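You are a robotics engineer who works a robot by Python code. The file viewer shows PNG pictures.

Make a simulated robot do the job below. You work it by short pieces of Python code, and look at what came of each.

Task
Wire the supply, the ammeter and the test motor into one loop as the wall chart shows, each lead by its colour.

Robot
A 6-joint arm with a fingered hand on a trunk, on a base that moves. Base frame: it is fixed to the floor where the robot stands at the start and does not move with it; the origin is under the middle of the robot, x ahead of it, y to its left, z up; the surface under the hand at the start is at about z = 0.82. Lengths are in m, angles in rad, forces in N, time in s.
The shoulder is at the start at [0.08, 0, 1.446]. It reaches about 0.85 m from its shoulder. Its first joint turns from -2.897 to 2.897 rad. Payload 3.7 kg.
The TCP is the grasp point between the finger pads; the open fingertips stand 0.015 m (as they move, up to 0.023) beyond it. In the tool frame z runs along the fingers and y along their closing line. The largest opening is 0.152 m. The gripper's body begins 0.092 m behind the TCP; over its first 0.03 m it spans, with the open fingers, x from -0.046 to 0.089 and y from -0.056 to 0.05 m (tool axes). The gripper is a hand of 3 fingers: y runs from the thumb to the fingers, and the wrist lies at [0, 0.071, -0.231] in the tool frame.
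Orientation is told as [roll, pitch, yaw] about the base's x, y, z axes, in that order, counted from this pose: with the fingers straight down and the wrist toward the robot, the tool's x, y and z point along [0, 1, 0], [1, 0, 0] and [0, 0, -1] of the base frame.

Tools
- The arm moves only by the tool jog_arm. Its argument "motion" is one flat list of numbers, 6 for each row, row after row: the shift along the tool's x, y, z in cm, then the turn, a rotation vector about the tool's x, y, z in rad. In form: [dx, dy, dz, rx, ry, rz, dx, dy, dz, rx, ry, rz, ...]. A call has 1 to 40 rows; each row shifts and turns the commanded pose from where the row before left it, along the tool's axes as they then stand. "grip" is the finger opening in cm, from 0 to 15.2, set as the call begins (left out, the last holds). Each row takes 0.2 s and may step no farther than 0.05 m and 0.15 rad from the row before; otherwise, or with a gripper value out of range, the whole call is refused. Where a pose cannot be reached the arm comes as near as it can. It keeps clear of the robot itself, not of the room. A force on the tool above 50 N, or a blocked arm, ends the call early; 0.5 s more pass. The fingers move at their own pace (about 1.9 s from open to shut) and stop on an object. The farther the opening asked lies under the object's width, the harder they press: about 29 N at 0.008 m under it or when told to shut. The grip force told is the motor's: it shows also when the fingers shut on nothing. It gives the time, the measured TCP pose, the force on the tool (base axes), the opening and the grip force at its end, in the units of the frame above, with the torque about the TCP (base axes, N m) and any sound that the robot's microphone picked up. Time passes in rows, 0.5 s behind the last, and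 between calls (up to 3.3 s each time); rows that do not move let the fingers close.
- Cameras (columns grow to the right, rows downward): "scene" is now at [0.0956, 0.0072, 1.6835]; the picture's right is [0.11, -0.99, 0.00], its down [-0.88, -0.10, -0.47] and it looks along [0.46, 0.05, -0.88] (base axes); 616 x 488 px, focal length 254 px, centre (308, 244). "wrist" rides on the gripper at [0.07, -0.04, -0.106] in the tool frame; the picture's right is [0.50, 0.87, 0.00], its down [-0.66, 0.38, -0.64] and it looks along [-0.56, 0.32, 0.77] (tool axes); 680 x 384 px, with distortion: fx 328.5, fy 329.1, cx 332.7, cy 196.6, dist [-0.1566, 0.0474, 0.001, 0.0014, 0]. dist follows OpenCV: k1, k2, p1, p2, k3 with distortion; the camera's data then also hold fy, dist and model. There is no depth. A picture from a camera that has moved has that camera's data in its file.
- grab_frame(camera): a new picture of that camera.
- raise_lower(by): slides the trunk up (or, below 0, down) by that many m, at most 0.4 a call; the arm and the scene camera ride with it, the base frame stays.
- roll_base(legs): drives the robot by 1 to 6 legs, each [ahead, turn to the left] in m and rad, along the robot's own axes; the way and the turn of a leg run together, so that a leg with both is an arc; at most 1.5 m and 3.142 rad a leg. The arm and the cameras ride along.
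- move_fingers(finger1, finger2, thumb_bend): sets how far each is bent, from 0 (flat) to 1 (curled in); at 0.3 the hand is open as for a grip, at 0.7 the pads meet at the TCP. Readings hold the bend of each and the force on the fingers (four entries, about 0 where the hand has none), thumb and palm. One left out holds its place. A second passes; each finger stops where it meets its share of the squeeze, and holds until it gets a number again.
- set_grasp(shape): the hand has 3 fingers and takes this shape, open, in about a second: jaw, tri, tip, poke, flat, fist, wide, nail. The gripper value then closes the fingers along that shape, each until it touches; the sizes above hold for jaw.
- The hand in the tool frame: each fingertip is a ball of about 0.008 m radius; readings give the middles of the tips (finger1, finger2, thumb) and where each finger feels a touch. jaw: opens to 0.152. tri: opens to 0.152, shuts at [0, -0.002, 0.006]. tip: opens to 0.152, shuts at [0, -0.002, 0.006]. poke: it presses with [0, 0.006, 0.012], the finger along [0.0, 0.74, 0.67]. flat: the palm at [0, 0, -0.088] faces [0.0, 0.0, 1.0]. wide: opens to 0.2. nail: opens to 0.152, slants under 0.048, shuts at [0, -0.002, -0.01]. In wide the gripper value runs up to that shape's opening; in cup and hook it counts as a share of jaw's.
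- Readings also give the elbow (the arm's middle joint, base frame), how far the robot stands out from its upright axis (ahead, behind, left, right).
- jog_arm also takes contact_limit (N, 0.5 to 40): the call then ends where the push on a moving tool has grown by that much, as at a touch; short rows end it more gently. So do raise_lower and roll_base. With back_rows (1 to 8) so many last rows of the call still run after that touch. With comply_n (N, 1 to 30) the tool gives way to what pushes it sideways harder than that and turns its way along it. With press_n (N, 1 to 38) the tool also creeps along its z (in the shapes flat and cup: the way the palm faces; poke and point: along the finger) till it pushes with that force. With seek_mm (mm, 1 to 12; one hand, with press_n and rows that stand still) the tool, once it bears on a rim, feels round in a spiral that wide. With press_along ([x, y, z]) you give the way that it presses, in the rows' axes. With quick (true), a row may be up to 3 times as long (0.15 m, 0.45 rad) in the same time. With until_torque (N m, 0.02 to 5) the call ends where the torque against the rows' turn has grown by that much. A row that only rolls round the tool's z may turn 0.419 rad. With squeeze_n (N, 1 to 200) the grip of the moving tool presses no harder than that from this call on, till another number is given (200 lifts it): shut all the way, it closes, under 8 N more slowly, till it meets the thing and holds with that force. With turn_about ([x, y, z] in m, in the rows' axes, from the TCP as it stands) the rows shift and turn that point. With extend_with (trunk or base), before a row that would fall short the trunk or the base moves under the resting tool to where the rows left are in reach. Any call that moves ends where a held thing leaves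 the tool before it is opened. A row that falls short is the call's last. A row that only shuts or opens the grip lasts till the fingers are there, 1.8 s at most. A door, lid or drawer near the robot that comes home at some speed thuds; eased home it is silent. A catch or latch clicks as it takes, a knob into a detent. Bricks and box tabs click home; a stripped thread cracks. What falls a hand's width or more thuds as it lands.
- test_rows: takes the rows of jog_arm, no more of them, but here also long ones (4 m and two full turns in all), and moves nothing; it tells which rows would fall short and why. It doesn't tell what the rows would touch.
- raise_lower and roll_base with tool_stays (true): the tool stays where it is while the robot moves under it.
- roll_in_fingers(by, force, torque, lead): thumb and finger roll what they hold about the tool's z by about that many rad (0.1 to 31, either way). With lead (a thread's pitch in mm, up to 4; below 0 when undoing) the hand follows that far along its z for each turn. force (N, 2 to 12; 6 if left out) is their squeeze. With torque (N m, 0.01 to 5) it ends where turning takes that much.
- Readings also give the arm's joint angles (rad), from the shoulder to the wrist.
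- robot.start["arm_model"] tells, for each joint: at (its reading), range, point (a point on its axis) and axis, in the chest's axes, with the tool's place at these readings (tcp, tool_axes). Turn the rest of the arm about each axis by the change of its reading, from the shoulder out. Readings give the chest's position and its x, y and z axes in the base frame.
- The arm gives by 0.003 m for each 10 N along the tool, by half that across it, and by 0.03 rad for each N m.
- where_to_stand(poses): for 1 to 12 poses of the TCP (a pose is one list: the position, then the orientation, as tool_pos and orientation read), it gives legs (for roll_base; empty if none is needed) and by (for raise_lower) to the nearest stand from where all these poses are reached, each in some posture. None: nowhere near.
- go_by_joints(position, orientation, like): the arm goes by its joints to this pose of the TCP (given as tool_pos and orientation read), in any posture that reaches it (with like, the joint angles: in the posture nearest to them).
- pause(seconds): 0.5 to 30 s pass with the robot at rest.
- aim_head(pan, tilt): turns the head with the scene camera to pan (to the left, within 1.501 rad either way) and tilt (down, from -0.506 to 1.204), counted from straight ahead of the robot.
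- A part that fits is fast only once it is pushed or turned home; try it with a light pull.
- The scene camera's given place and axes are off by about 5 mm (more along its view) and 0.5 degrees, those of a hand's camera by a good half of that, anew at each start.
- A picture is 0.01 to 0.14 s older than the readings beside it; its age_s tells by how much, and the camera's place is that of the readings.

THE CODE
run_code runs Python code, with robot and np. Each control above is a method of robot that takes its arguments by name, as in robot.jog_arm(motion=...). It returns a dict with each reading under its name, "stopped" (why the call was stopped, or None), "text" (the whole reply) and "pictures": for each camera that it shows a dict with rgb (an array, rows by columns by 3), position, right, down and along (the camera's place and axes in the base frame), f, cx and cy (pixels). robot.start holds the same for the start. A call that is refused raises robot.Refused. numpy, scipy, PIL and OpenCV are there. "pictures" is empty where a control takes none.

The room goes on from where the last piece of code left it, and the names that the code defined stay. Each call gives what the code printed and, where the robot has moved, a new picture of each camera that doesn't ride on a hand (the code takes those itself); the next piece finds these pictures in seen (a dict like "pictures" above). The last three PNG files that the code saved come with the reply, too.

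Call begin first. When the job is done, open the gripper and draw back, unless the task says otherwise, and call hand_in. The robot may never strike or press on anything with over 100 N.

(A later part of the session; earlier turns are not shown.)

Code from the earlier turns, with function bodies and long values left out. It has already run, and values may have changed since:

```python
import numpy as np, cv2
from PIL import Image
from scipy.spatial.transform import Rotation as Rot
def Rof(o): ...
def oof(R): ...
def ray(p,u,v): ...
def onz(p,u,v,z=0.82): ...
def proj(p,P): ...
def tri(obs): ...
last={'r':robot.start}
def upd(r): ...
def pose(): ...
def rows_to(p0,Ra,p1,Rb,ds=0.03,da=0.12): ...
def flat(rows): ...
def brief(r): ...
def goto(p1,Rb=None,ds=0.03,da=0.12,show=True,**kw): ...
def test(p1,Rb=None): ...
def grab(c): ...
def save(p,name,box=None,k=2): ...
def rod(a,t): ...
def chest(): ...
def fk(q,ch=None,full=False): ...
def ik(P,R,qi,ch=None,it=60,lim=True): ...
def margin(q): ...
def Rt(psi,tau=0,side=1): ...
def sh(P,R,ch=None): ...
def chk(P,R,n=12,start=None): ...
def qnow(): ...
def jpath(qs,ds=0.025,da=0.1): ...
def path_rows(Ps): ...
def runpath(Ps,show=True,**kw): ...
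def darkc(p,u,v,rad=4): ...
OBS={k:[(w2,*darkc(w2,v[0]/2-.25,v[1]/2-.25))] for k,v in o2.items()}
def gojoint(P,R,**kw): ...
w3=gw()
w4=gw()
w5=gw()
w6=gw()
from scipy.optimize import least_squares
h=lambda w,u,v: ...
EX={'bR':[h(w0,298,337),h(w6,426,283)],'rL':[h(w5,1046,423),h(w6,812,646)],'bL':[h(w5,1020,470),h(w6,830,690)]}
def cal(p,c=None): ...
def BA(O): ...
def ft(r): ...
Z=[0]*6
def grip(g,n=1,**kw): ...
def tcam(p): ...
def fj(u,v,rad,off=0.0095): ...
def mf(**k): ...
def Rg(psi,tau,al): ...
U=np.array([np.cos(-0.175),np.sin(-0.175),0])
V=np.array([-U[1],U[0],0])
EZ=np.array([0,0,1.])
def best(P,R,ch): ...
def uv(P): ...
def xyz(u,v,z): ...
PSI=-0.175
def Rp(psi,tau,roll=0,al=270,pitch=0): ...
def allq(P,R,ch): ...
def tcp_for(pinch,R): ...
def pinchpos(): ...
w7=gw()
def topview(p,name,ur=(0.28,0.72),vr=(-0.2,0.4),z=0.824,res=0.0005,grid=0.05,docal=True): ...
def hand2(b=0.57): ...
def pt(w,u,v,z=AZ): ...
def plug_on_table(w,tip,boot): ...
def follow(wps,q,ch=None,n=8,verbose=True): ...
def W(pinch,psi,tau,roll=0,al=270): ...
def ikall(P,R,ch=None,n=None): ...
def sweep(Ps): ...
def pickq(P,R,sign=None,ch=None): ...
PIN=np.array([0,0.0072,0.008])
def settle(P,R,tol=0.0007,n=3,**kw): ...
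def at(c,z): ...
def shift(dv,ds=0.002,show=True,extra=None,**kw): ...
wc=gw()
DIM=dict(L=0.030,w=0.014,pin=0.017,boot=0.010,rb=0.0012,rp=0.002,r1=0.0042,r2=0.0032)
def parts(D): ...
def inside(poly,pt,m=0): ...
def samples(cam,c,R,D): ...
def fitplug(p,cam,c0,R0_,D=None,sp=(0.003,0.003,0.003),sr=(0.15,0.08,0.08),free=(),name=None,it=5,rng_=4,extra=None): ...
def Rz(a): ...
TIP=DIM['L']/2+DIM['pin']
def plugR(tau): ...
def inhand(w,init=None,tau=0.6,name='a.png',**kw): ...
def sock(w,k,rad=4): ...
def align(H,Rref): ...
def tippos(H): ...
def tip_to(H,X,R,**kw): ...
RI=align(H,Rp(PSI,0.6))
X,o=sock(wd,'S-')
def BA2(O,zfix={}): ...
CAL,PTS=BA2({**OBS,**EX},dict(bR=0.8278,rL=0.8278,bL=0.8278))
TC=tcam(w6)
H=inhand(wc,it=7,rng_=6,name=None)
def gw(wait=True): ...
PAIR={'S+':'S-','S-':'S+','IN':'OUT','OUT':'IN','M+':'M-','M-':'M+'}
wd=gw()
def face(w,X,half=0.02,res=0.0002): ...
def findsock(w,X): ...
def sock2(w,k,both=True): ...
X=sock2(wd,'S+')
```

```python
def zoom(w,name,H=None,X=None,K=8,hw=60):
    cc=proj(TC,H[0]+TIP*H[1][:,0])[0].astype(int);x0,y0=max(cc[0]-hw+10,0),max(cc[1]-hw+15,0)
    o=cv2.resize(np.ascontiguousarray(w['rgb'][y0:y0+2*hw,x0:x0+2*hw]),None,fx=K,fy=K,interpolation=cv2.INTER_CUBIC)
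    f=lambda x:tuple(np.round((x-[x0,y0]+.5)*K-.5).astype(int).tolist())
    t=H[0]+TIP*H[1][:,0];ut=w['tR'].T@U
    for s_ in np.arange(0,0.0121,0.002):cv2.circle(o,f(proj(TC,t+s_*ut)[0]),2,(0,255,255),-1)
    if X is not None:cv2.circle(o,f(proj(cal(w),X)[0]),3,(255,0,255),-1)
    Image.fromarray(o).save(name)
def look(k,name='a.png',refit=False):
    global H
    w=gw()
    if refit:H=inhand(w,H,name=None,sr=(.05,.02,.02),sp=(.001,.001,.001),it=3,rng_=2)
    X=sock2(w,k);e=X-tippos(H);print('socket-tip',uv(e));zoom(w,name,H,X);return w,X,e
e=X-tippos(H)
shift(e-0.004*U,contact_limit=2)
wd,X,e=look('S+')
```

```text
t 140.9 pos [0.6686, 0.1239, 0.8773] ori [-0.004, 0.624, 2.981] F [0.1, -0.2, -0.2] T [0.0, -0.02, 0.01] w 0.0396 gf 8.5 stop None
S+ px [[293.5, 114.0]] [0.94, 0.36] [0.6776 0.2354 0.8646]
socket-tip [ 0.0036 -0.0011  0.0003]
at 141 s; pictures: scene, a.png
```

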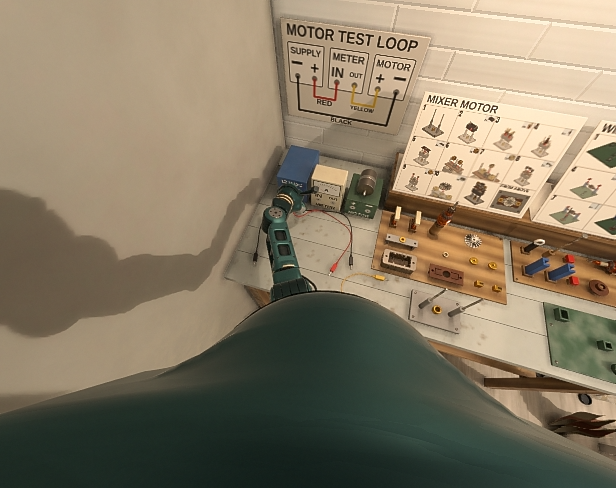

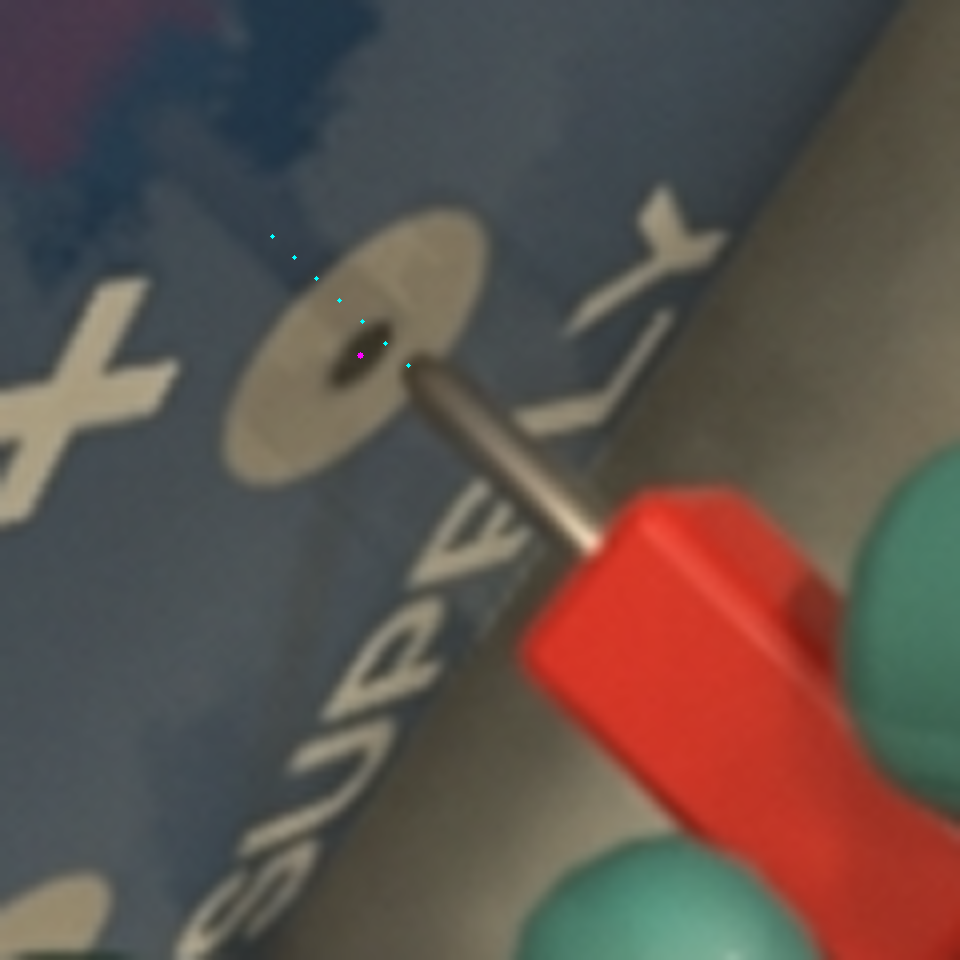

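```python
NR=np.array([.5,np.sqrt(3)/2,0]);NA=np.array([-np.sin(np.radians(40))*np.sqrt(3)/2,np.sin(np.radians(40))/2,np.cos(np.radians(40))]);ND=np.cross(NA,NR);NP=np.array([0.07,-0.04,-0.106])
NRC=np.stack([NR,ND,NA],1)
def toolof(w):
    Rc=np.stack([w['right'],w['down'],w['along']],1);U_,_,Vt=np.linalg.svd(Rc);R=U_@Vt@NRC.T
    return np.array(w['position'])-R@NP,R
for w in [w3,w4,w5,w6,w7,wc,wd]:
    p_,R_=toolof(w);print(w['tR'].T@(p_-w['tp']),Rot.from_matrix(w['tR'].T@R_).as_rotvec())
TC=cal({**{k:wd[k] for k in ['f','fy','cx','cy','dist']},'position':NP,'right':NR,'down':ND,'along':NA});print(TC['position'])
def gw(wait=True):
    if wait: upd(robot.pause(seconds=0.5))
    p=grab('wrist');p['tp'],p['tR']=toolof(p);return p
H=inhand(wc,it=7,rng_=6,name=None)
def look(k,name='a.png',refit=False):
    global H
    w=gw()
    if refit:H=inhand(w,H,name=None,sr=(.05,.02,.02),sp=(.001,.001,.001),it=3,rng_=2)
    X=sock2(w,k);e=X-(w['tp']+w['tR']@(H[0]+TIP*H[1][:,0]));print('socket-tip',uv(e),'pin dir',uv(w['tR']@H[1][:,0]));zoom(w,name,H,X);return w,X,e
wd,X,e=look('S+')
```

```text
[-0.0025  0.0003 -0.0021] [-0.0037 -0.0028 -0.0024]
[-0.0011 -0.0036 -0.0015] [0.002  0.0003 0.0004]
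[ 0.001  -0.0015 -0.0018] [-0.0004 -0.0015  0.0041]
[-0.0017 -0.0008 -0.0002] [-0.0028 -0.0009 -0.001 ]
[-0.001  -0.0018 -0.0024] [-0.0007 -0.0008 -0.0008]
[ 0.0023 -0.0022 -0.0002] [-0.0018 -0.0018 -0.0001]
[ 0.0014 -0.0015 -0.0009] [-0.0035  0.0007 -0.0006]
[ 0.071  -0.0424 -0.1058]
fit n 98 rms 0.41 dx [ 0.0034 -0.0001 -0.0005] dr [-0.1126 -0.0672 -0.0217] sd [0.0001 0.0002 0.0004 0.0642 0.0176 0.0111] {}
centre [0.0029 0.0039 0.0127] tip [ 0.0035 -0.024   0.0291] rot vs nominal (roll,pitch down,yaw left) [-0.1126 -0.0672 -0.0217]
S+ px [[293.5, 113.7]] [0.94, 0.4] [0.6777 0.2352 0.8645]
socket-tip [ 0.0036  0.0011 -0.0047] pin dir [ 0.9961 -0.0013  0.0885]
at 142 s; pictures: scene, a.png
```

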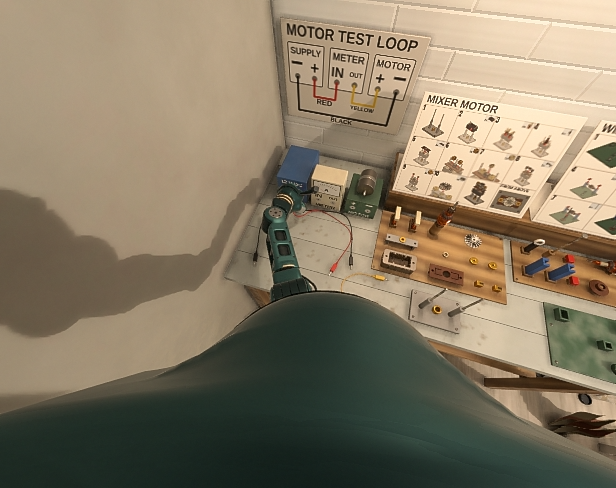

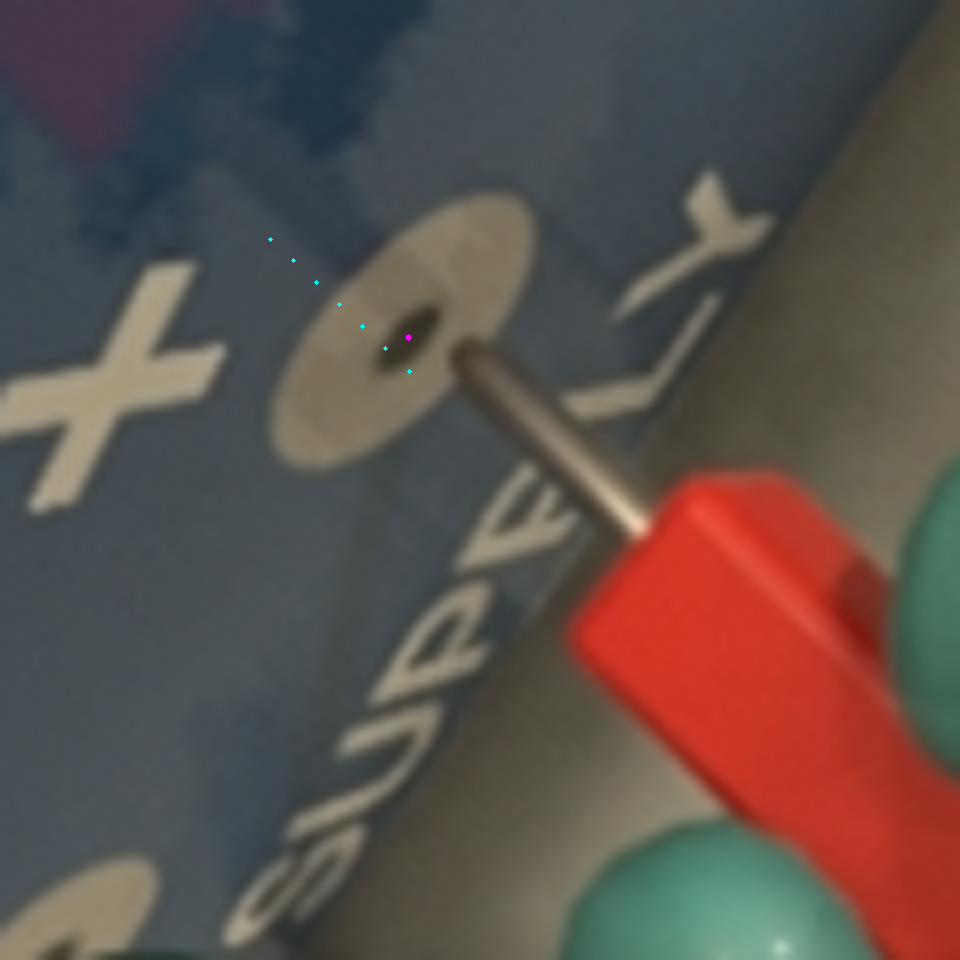

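```python
def seed(tip,boot,tau=0.6):
    tips=np.array(last['r']['fingertips']);mx=tips[:2,0].mean();Rr=plugR(tau);c0=PIN+[mx,0,0]+Rr@[0.003,0,-0.002]
    def un(x):return c0+Rr@x[:3],Rr@Rot.from_rotvec([0,*x[3:]]).as_matrix()
    def res(x):
        c,R=un(x)
        return np.r_[(proj(TC,c+TIP*R[:,0])[0]-(np.array(tip)/2-.25))/0.7,(proj(TC,c-(DIM['L']/2+DIM['boot'])*R[:,0])[0]-(np.array(boot)/2-.25))/0.7,x/[.005,.001,.002,.08,.08]]
    return un(least_squares(res,np.zeros(5),x_scale=[.001]*3+[.03]*2).x)
H=inhand(wc,seed((600,232),(781,408)),it=5,rng_=3,name='b.png')
wd,X,e=look('S+')
```

```text
fit n 132 rms 0.21 dx [ 0.0006  0.0005 -0.0008] dr [ 0.1765 -0.0003 -0.0064] sd [0.0001 0.0002 0.0003 0.0155 0.0146 0.0066] {}
centre [0.003  0.0049 0.0144] tip [ 0.0042 -0.0217  0.0329] rot vs nominal (roll,pitch down,yaw left) [ 0.1765  0.0044 -0.0364]
S+ px [[293.5, 113.7]] [0.94, 0.37] [0.6777 0.2352 0.8645]
socket-tip [ 0.0032  0.0018 -0.0003] pin dir [ 0.9997 -0.0191  0.0128]
at 142 s; pictures: scene, b.png, a.png
```

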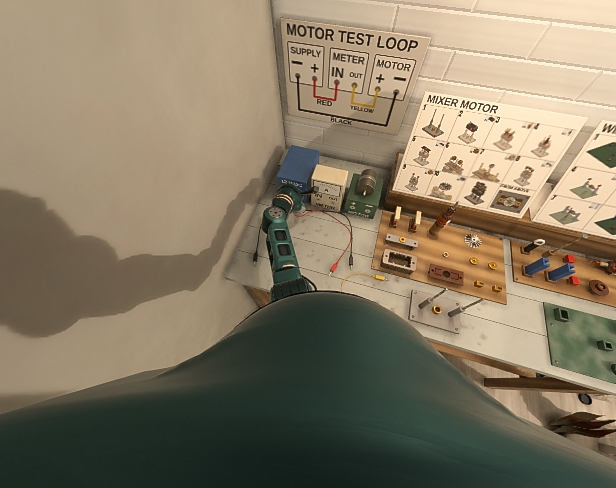

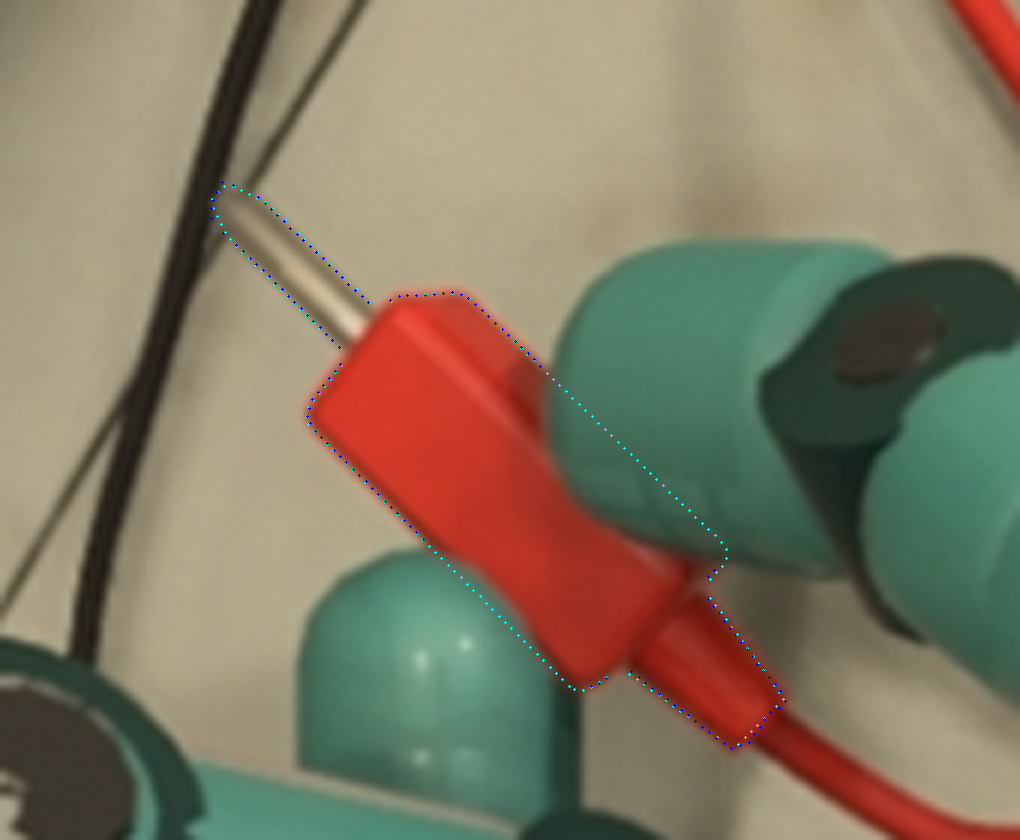

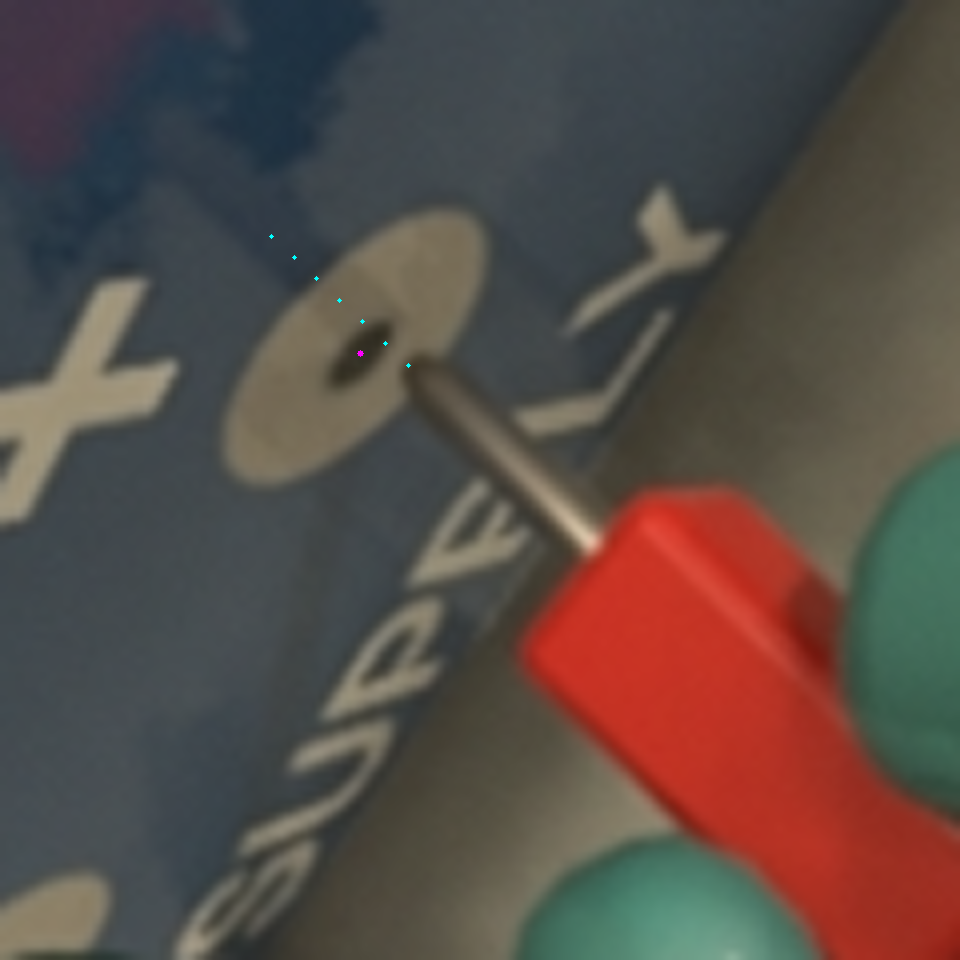

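```python
def lat(e): return e-(e@U)*U
shift(lat(e))
wd,X,e=look('S+','b.png')
r=shift(0.010*U,ds=0.001,contact_limit=2.0)
print(r['text'][-400:]);ft(r)
wd,X,e=look('S+');print(last['r'].get('mean force'))
```

```text
t 143.0 pos [0.6671, 0.1265, 0.8769] ori [-0.004, 0.624, 2.981] F [0.0, 0.3, -0.1] T [0.0, 0.0, -0.02] w 0.0396 gf 9.2 stop None
S+ px [[294.2, 110.9]] [0.97, 0.36] [0.6785 0.2365 0.8656]
socket-tip [ 0.0041  0.0009 -0.0011] pin dir [ 0.9997 -0.0189  0.0141]
t 146.3 pos [0.6767, 0.1252, 0.877] ori [-0.004, 0.624, 2.981] F [0.2, 1.0, 0.0] T [-0.01, 0.02, 0.04] w 0.0396 gf 9.1 stop stopped in row 10: the force on the tool changed by as much as was asked; the commanded pose now lies on the row's line, as far along as the tool got
n, up): [-0.746, 0.094]
robot x, y, heading: [0.0001, 0.001, 0.0]
stands out: [0.691, 0.268, 0.304, 0.304]
chest position: [-0.0002, -0.0001, 1.3848]
chest axes: [[1.0, 0.0, 0.0], [0.0, 1.0, -0.0001], [0.0, 0.0001, 1.0]]
head pan, tilt: [0.11, 1.084]
stopped in row 10: the force on the tool changed by as much as was asked; the commanded pose now lies on the row's line, as far along as the tool got
w 0.0396 bend [0.65, 0.69, 1.0] tips [[0.0146, 0.0094, 0.008], [-0.0089, 0.005, 0.0049], [0.0001, 0.0288, -0.0413]] ff [9.0, 9.4, 0.0, 0.0, 0.1, 0.0]
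S+ px [[305.5, 123.0]] [0.53, 0.51] [0.6781 0.2351 0.8647]
socket-tip [-0.0046  0.0008 -0.    ] pin dir [ 0.9997 -0.0187  0.0166]
[0.0, 0.27, 0.06]
at 147 s; pictures: scene, b.png, a.png
```

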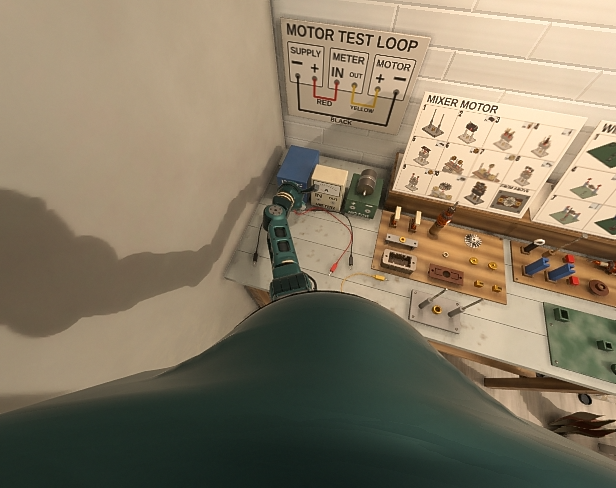

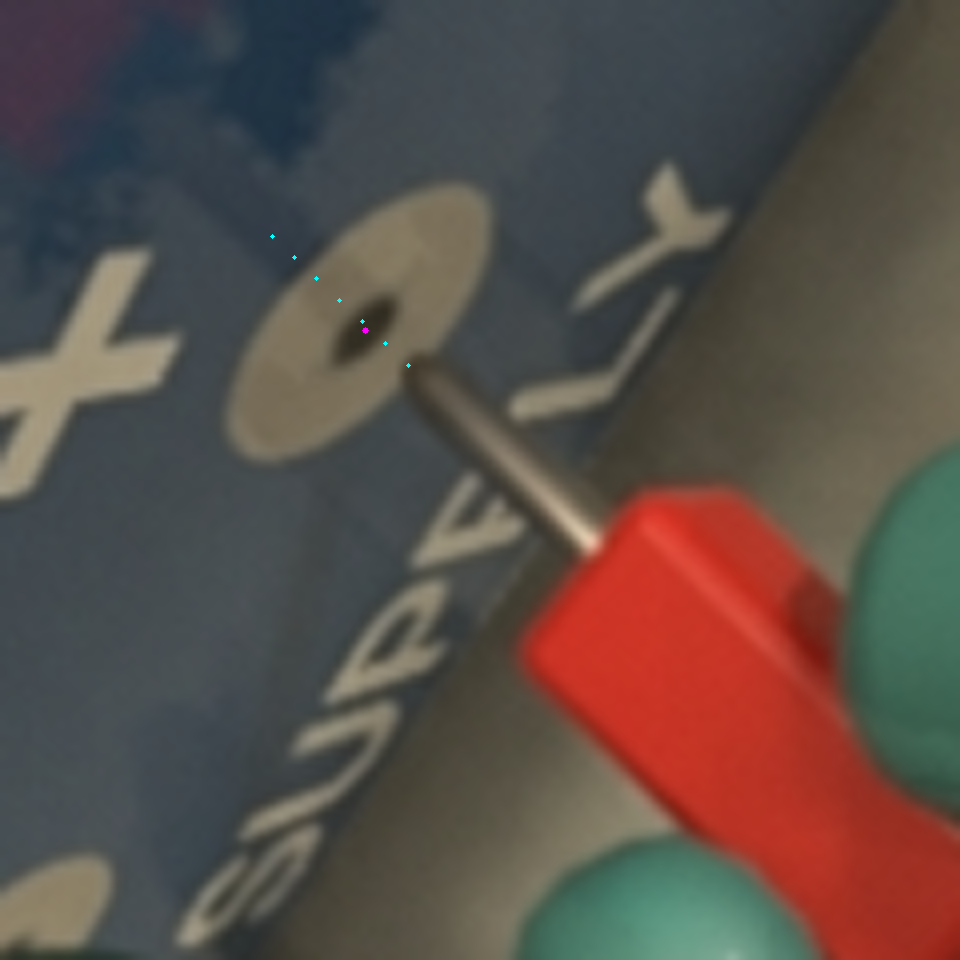

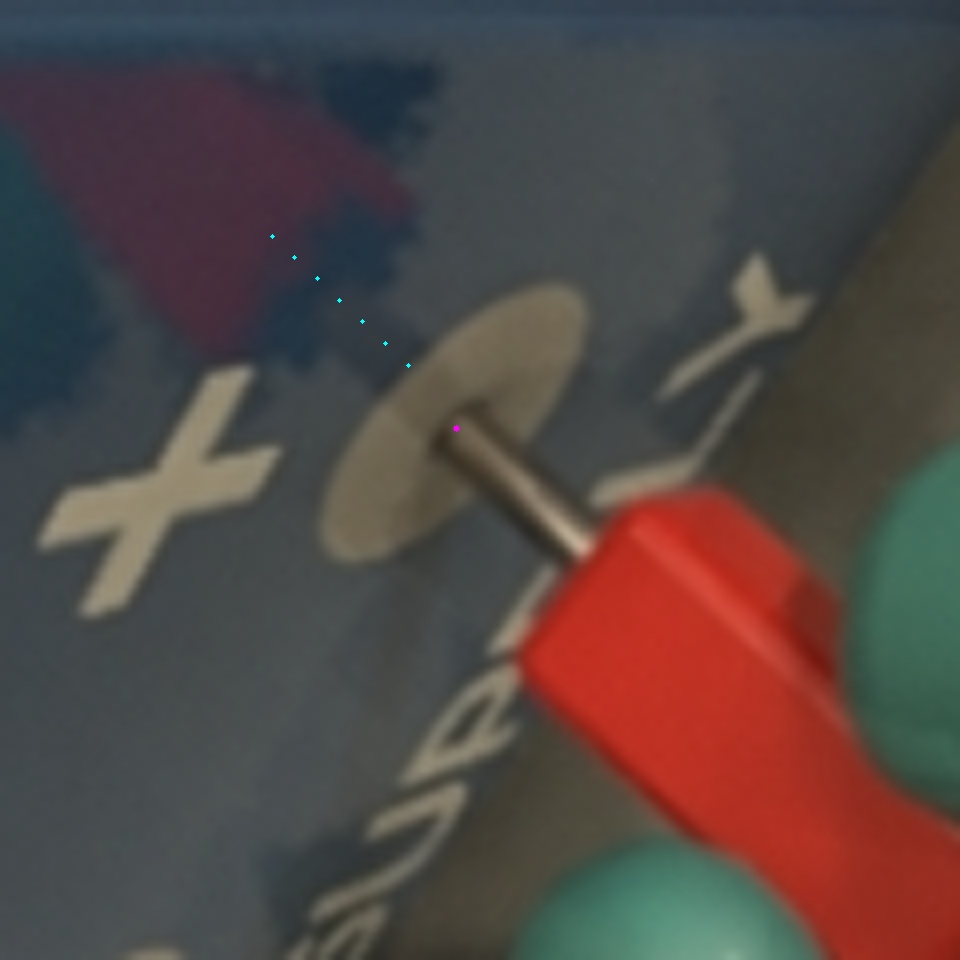

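```python
def push(dist,lim,name='a.png'):
    r=shift(dist*U,ds=0.001,contact_limit=lim,extra=[Z,Z,Z])
    print([l for l in r['text'].split('\n') if any(x in l for x in ('sound','click','mean','heard'))]);ft(r)
    w=gw();print('mean F',uv(last['r']['mean force']),'pinch',uv(pinchpos()));zoom(w,name,H);return w
w=push(0.015,8)
```

```text
t 149.8 pos [0.6838, 0.1218, 0.8773] ori [-0.004, 0.62, 2.981] F [-4.2, 0.4, 1.4] T [0.01, 0.03, -0.02] w 0.0396 gf 9.2 stop stopped in row 12: the force on the tool changed by as much as was asked; the commanded pose now lies on the row's line, as far along as the tool got
[]
w 0.0396 bend [0.65, 0.69, 1.0] tips [[0.0146, 0.0094, 0.008], [-0.0089, 0.005, 0.0049], [0.0001, 0.0288, -0.0413]] ff [9.0, 9.5, 0.0, 0.0, 0.1, 0.0]
mean F [-3.7753  0.3886  0.92  ] pinch [0.651  0.2389 0.8669]
at 150 s; pictures: scene, a.png
```

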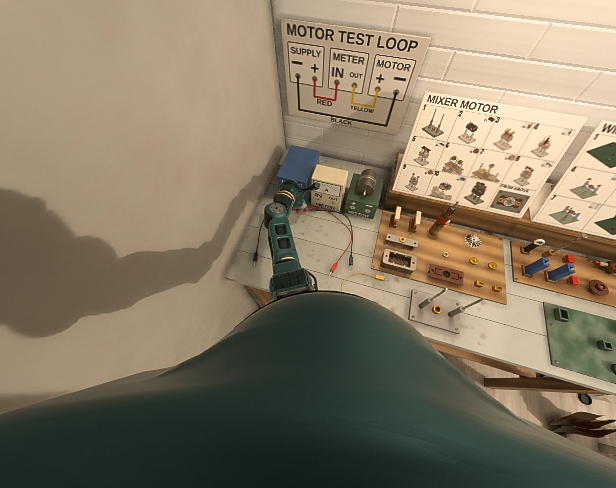

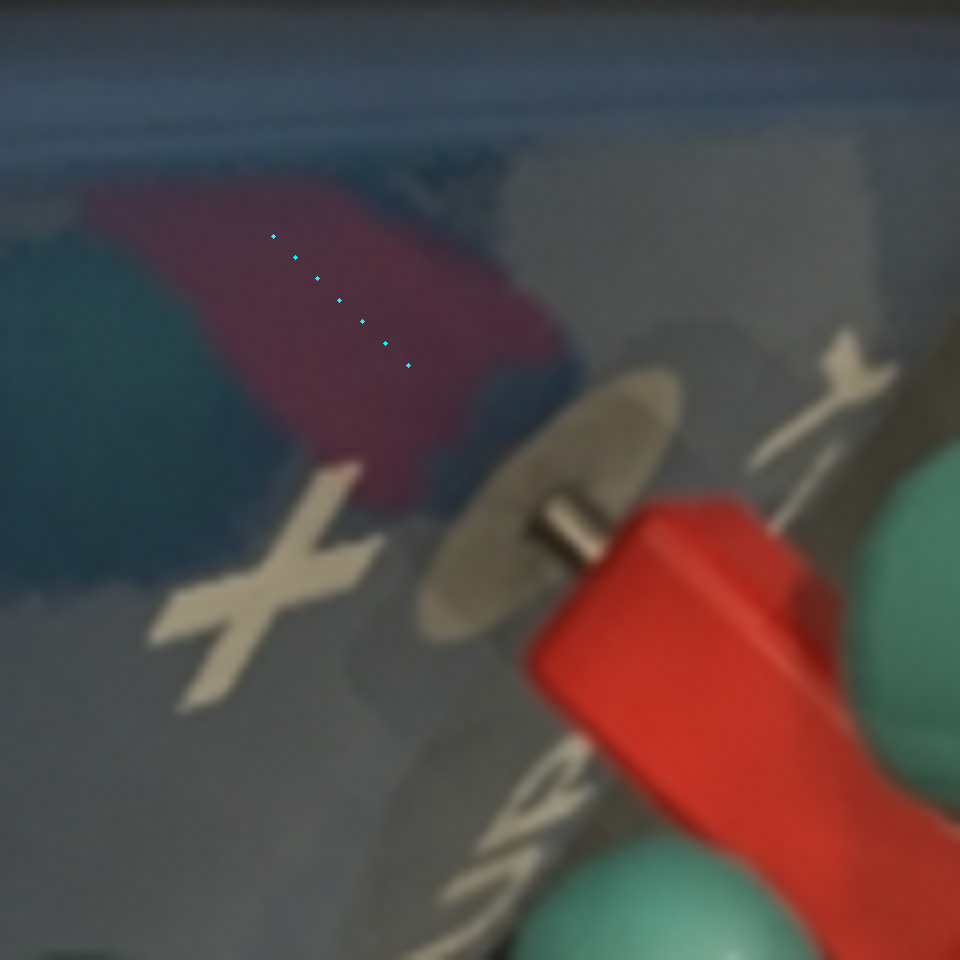

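```python
w=push(0.009,11);print(last['r']['text'])
```

```text
t 152.8 pos [0.6912, 0.1219, 0.8767] ori [0.002, 0.625, 2.986] F [-6.4, 2.2, -0.1] T [0.03, 0.07, 0.01] w 0.039 gf 7.1 stop None
['mean force: [-7.04, 2.13, 1.12]']
w 0.039 bend [0.65, 0.7, 1.0] tips [[0.0143, 0.0078, 0.0066], [-0.0076, 0.0048, 0.0054], [0.0001, 0.0288, -0.0413]] ff [7.1, 7.3, 0.1, 0.0, 0.1, 0.0]
mean F [-6.9197  0.31    0.73  ] pinch [0.6583 0.2403 0.866 ]
clock: 153.4
tool_pos: [0.6912, 0.1219, 0.8767]
orientation: [0.002, 0.625, 2.986]
contact_force: [-7.4, 1.6, 1.5]
mean force: [-6.76, 1.51, 0.73]
wrist_torque: [0.04, 0.08, 0.01]
grip_width: 0.0392
gripper_force: 7.2
shape: fingers
bend: [0.65, 0.7, 1.0]
finger forces: [6.9, 7.2, 0.0, 0.0, 0.0, 0.1]
fingertips: [[0.0143, 0.0078, 0.0066], [-0.0076, 0.0048, 0.0054], [0.0001, 0.0288, -0.0413]]
touch: [[0.0101, 0.0077, 0.0072], [-0.0035, 0.0058, 0.0092], -]
joint angles: [-0.346, 0.517, 0.0, 0.86, 1.738, 0.494, 1.515]
elbow: [0.2661, 0.0649, 1.103]
trunk travel left (down, up): [-0.746, 0.094]
robot x, y, heading: [0.0001, 0.001, 0.0]
stands out: [0.705, 0.268, 0.304, 0.304]
chest position: [-0.0015, -0.0002, 1.3852]
chest axes: [[1.0, 0.0, 0.0014], [0.0, 1.0, -0.0003], [-0.0014, 0.0003, 1.0]]
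head pan, tilt: [0.11, 1.084]
at 153 s; pictures: scene, a.png
```

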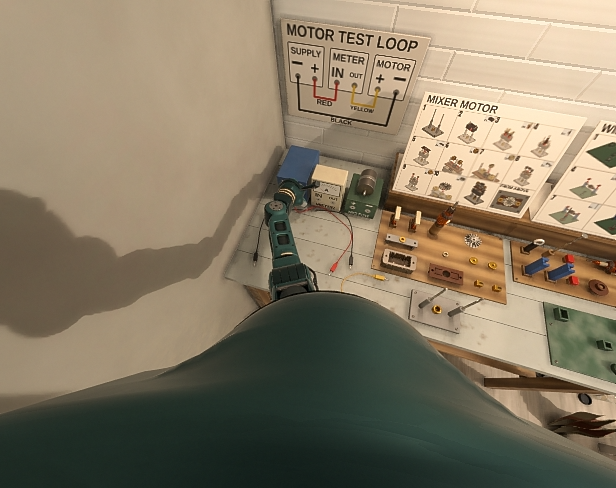

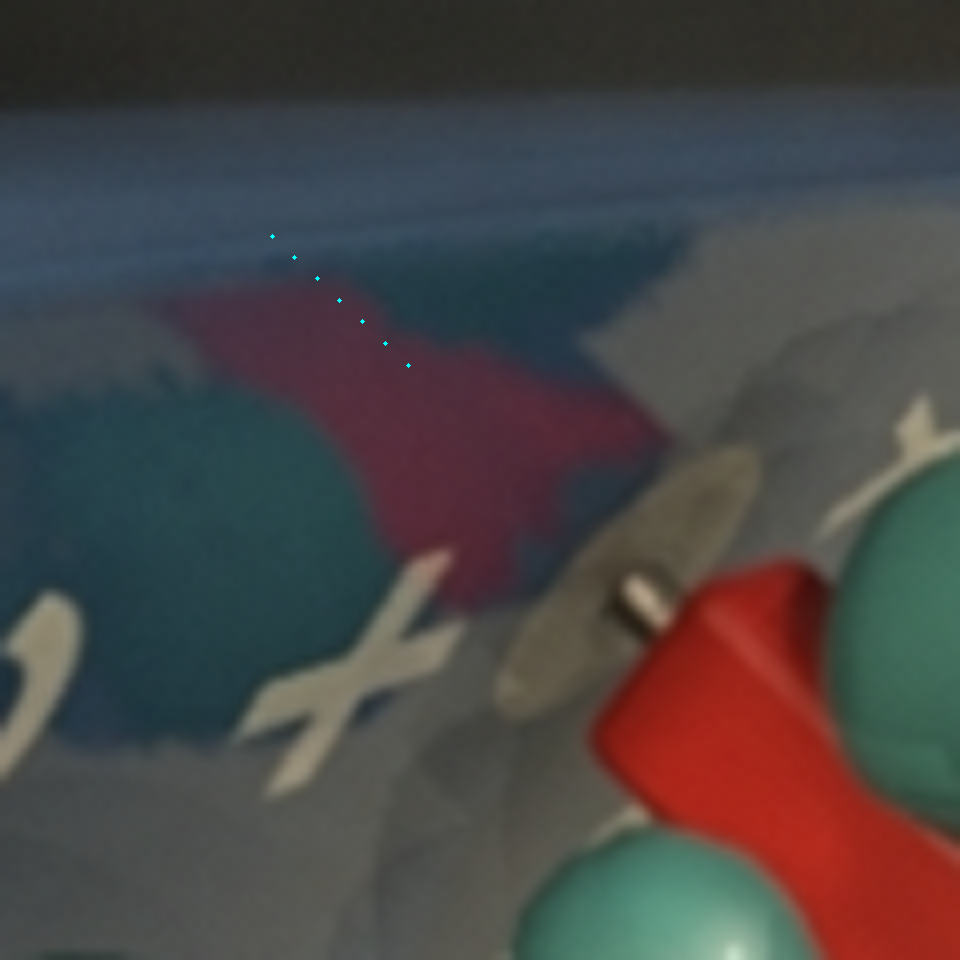

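```python
save(w,'b.png')
r=shift(-0.0012*U,extra=[Z,Z,Z],squeeze_n=200);print(r.get('mean force'));ft(r)
r=mf(finger1=0.85,finger2=0.85);print(r['text'])
w=gw();zoom(w,'a.png',H);ft(last['r'])
```

```text
t 154.2 pos [0.691, 0.1218, 0.877] ori [0.0, 0.626, 2.985] F [-3.9, 1.1, 0.5] T [0.0, 0.01, 0.01] w 0.0401 gf 7.8 stop None
[-4.01, 1.19, 0.27]
w 0.0401 bend [0.65, 0.7, 1.0] tips [[0.0143, 0.0078, 0.0066], [-0.0076, 0.0048, 0.0054], [0.0005, 0.0286, -0.042]] ff [6.9, 7.7, 0.1, 0.0, 0.0, 0.1]
w 0.0394 bend [0.66, 0.7, 1.0] tips [[0.0139, 0.0072, 0.0059], [-0.0076, 0.0048, 0.0054], [0.0005, 0.0286, -0.042]] ff [11.5, 11.9, 0.0, 0.0, 0.0, 0.0]
clock: 155.1
tool_pos: [0.6911, 0.1217, 0.8767]
orientation: [0.0, 0.626, 2.985]
contact_force: [-3.9, 1.7, 0.5]
mean force: [-3.78, 1.25, 0.45]
wrist_torque: [0.02, 0.05, -0.01]
grip_width: 0.0394
gripper_force: 11.6
shape: fingers
bend: [0.66, 0.7, 1.0]
finger forces: [11.5, 11.9, 0.0, 0.0, 0.0, 0.0]
fingertips: [[0.0139, 0.0072, 0.0059], [-0.0076, 0.0048, 0.0054], [0.0005, 0.0286, -0.042]]
touch: [[0.009, 0.0075, 0.0056], [-0.0043, 0.0066, 0.009], -]
joint angles: [-0.346, 0.511, 0.0, 0.871, 1.74, 0.494, 1.511]
elbow: [0.2664, 0.0696, 1.1037]
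trunk travel left (down, up): [-0.746, 0.094]
robot x, y, heading: [0.0001, 0.001, 0.0]
stands out: [0.705, 0.268, 0.304, 0.304]
chest position: [-0.0007, -0.0008, 1.3856]
chest axes: [[1.0, 0.0, 0.0006], [0.0, 1.0, -0.0003], [-0.0006, 0.0003, 1.0]]
head pan, tilt: [0.11, 1.084]
w 0.0394 bend [0.66, 0.7, 1.0] tips [[0.0139, 0.0072, 0.0059], [-0.0076, 0.0048, 0.0054], [0.0005, 0.0286, -0.042]] ff [11.6, 11.9, 0.0, 0.0, 0.1, 0.0]
at 156 s; pictures: scene, b.png, a.png
```

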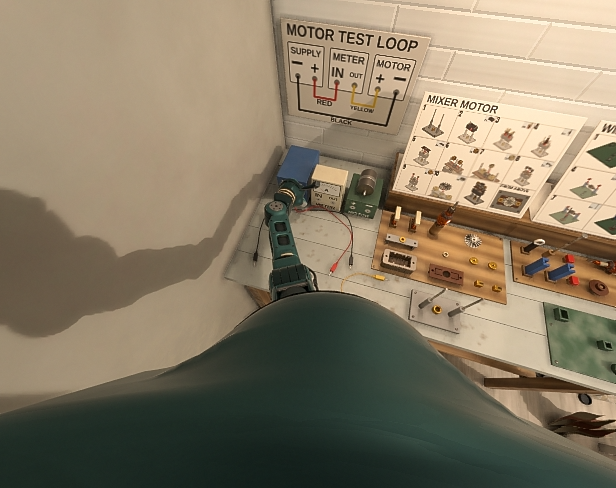

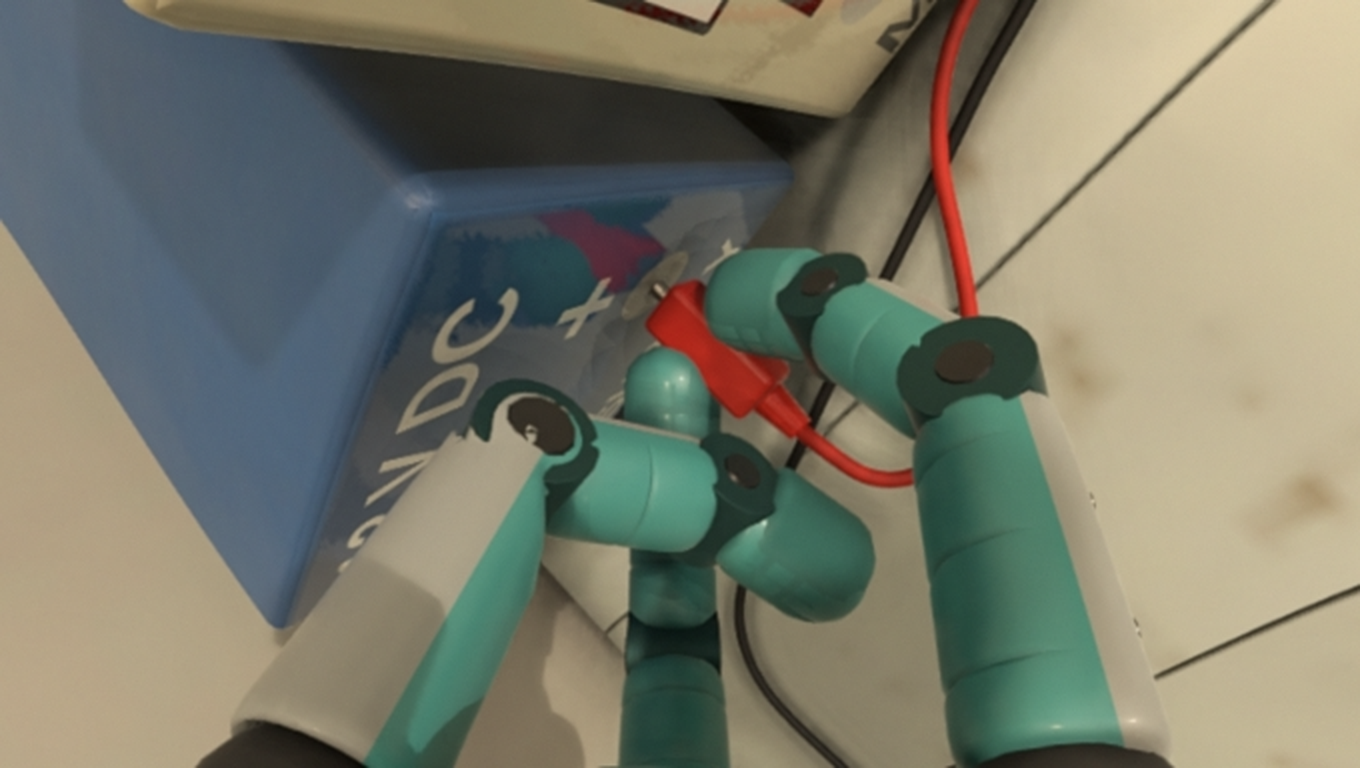

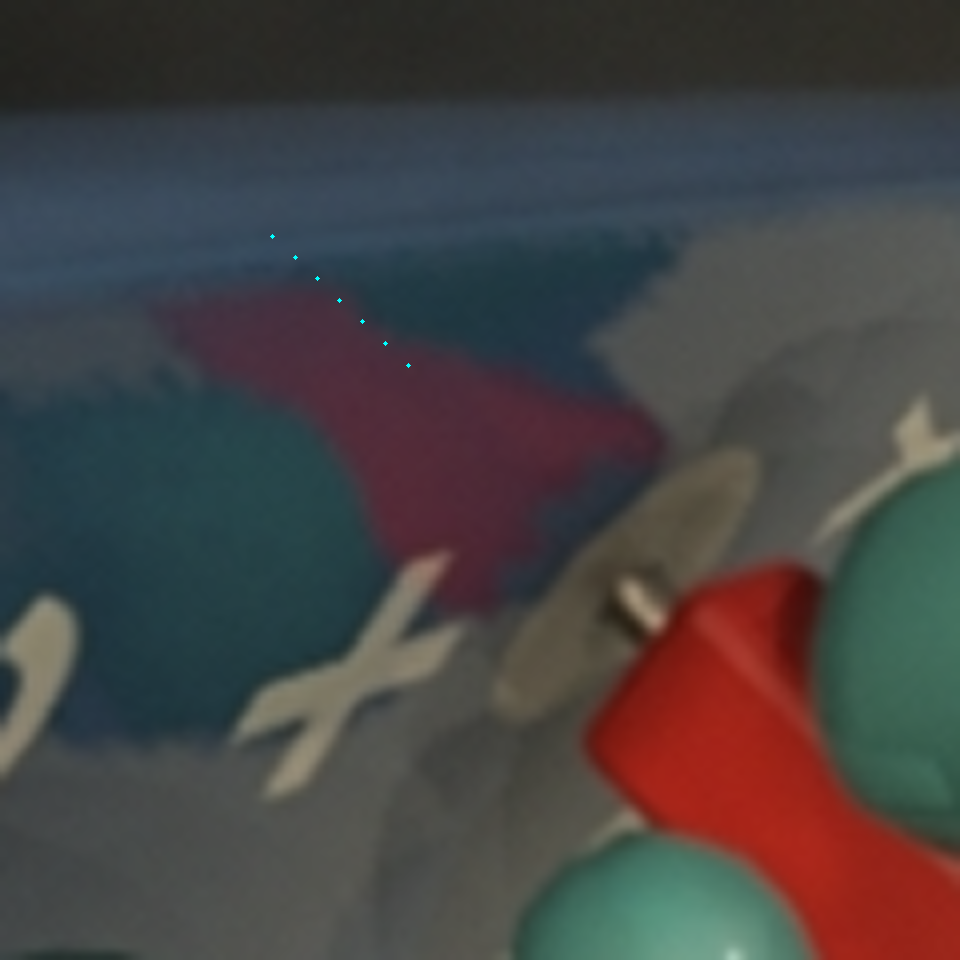

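```python
for i in range(3):
    r=shift(0.0018*U,ds=0.001,extra=[Z,Z,Z]);print([l for l in r['text'].split('\n') if not any(l.startswith(x) for x in ('clock','tool_pos','orient','contact_f','wrist_t','grip','shape','bend','finger','joint','elbow','trunk','robot x','stands','chest','head'))],r['finger forces'])
    w=gw(False);zoom(w,f'p{i}.png',H,K=5)
Image.fromarray(np.hstack([np.array(Image.open(f'p{i}.png')) for i in range(3)])).save('a.png')
import os
for i in range(3):os.remove(f'p{i}.png')
```

```text
t 156.8 pos [0.6914, 0.1214, 0.8766] ori [0.003, 0.623, 2.986] F [-7.0, 1.1, -0.1] T [0.06, 0.1, 0.01] w 0.0392 gf 11.3 stop None
['mean force: [-7.08, 1.85, -0.45]', 'touch: [[0.0084, 0.0075, 0.0059], [-0.0041, 0.0057, 0.009], -]'] [11.1, 11.3, 0.1, 0.0, 0.1, 0.0]
t 157.9 pos [0.693, 0.1218, 0.8765] ori [0.004, 0.622, 2.985] F [-11.5, 2.7, -0.2] T [0.02, 0.09, -0.02] w 0.0391 gf 11.1 stop None
['mean force: [-10.99, 2.78, 0.4]', 'touch: [[0.0079, 0.0087, 0.0063], [-0.0039, 0.0061, 0.0082], -]'] [11.2, 11.6, 0.0, 0.1, 0.1, 0.0]
t 159.0 pos [0.6951, 0.1216, 0.8764] ori [0.002, 0.623, 2.985] F [-8.1, 2.0, 0.9] T [0.06, 0.1, -0.01] w 0.0392 gf 11.6 stop None
['mean force: [-8.7, 1.76, -0.02]', 'touch: [[0.0089, 0.008, 0.0068], [-0.0038, 0.0059, 0.0085], -]', 'heard: snap'] [11.6, 11.8, 0.0, 0.1, 0.1, 0.1]
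at 159 s; pictures: scene, a.png
```

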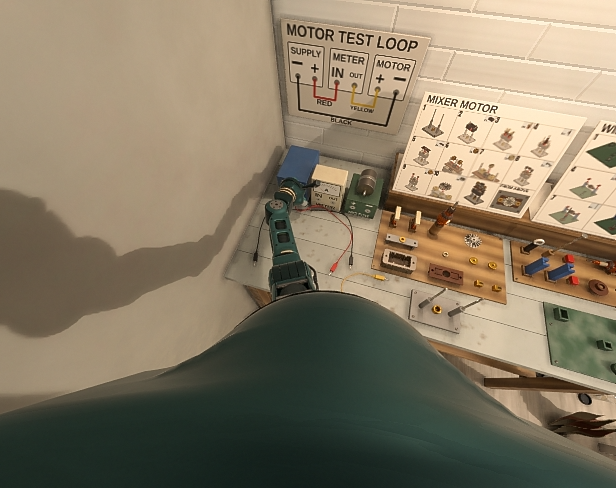

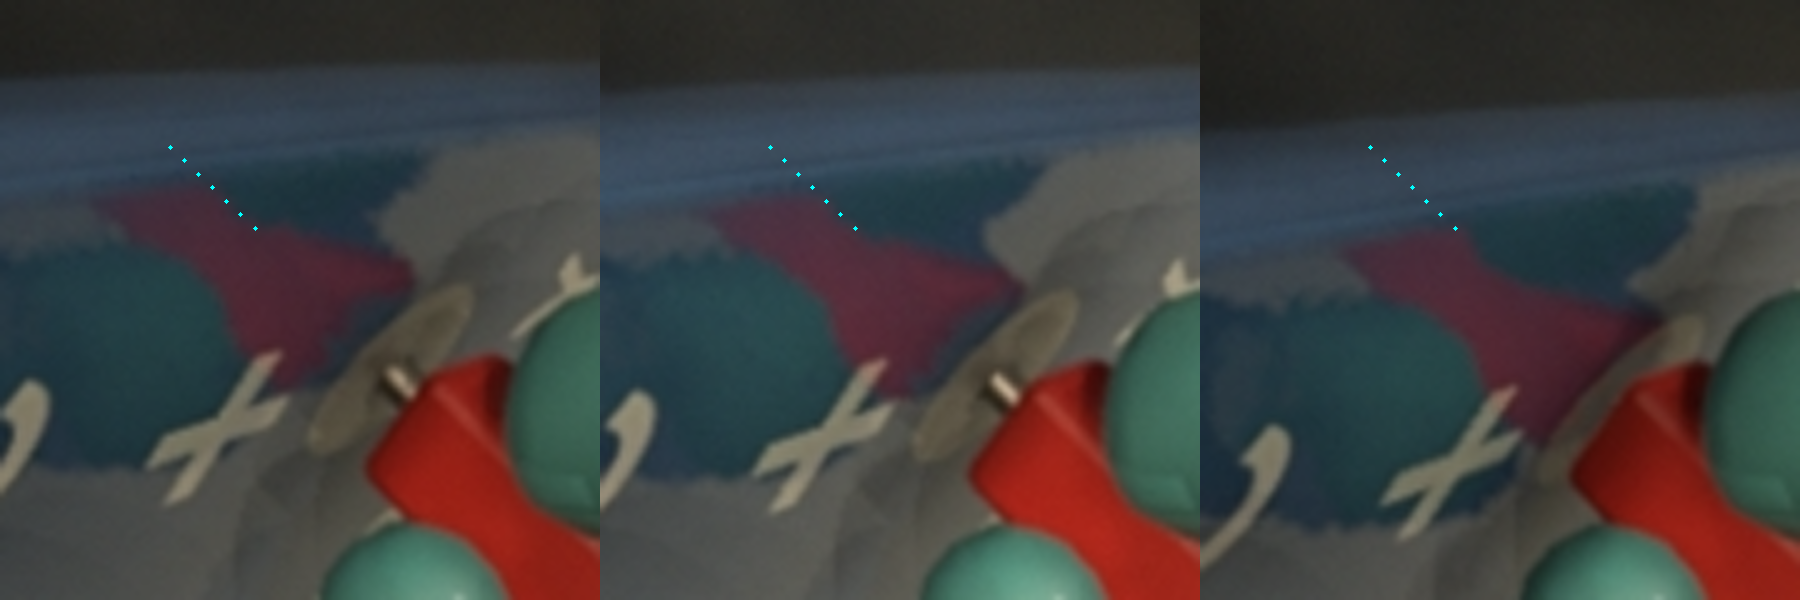

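```python
def heard(r): return [l for l in r['text'].split('\n') if 'heard' in l]
def pulltest(target=2.0,nmax=8):
    for i in range(nmax):
        f=np.array(last['r'].get('mean force',last['r']['contact_force']))@U
        st=np.clip((target+0.5-f)*0.0003,0.0005,0.002)
        r=shift(-st*U,extra=[Z,Z,Z],show=False);f=uv(r['mean force']);print('F',f,'u',round(uv(pinchpos())[0],4),heard(r))
        if f[0]>target:break
    return f
pulltest()
w=gw();zoom(w,'a.png',H)
```

```text
F [-4.4834  0.8321 -0.56  ] u 0.6619 []
F [-1.3991  0.3315 -0.19  ] u 0.6615 []
F [ 1.5112  0.4703 -0.16  ] u 0.6612 []
F [ 2.3077  0.5603 -1.22  ] u 0.661 []
at 163 s; pictures: scene, a.png
```

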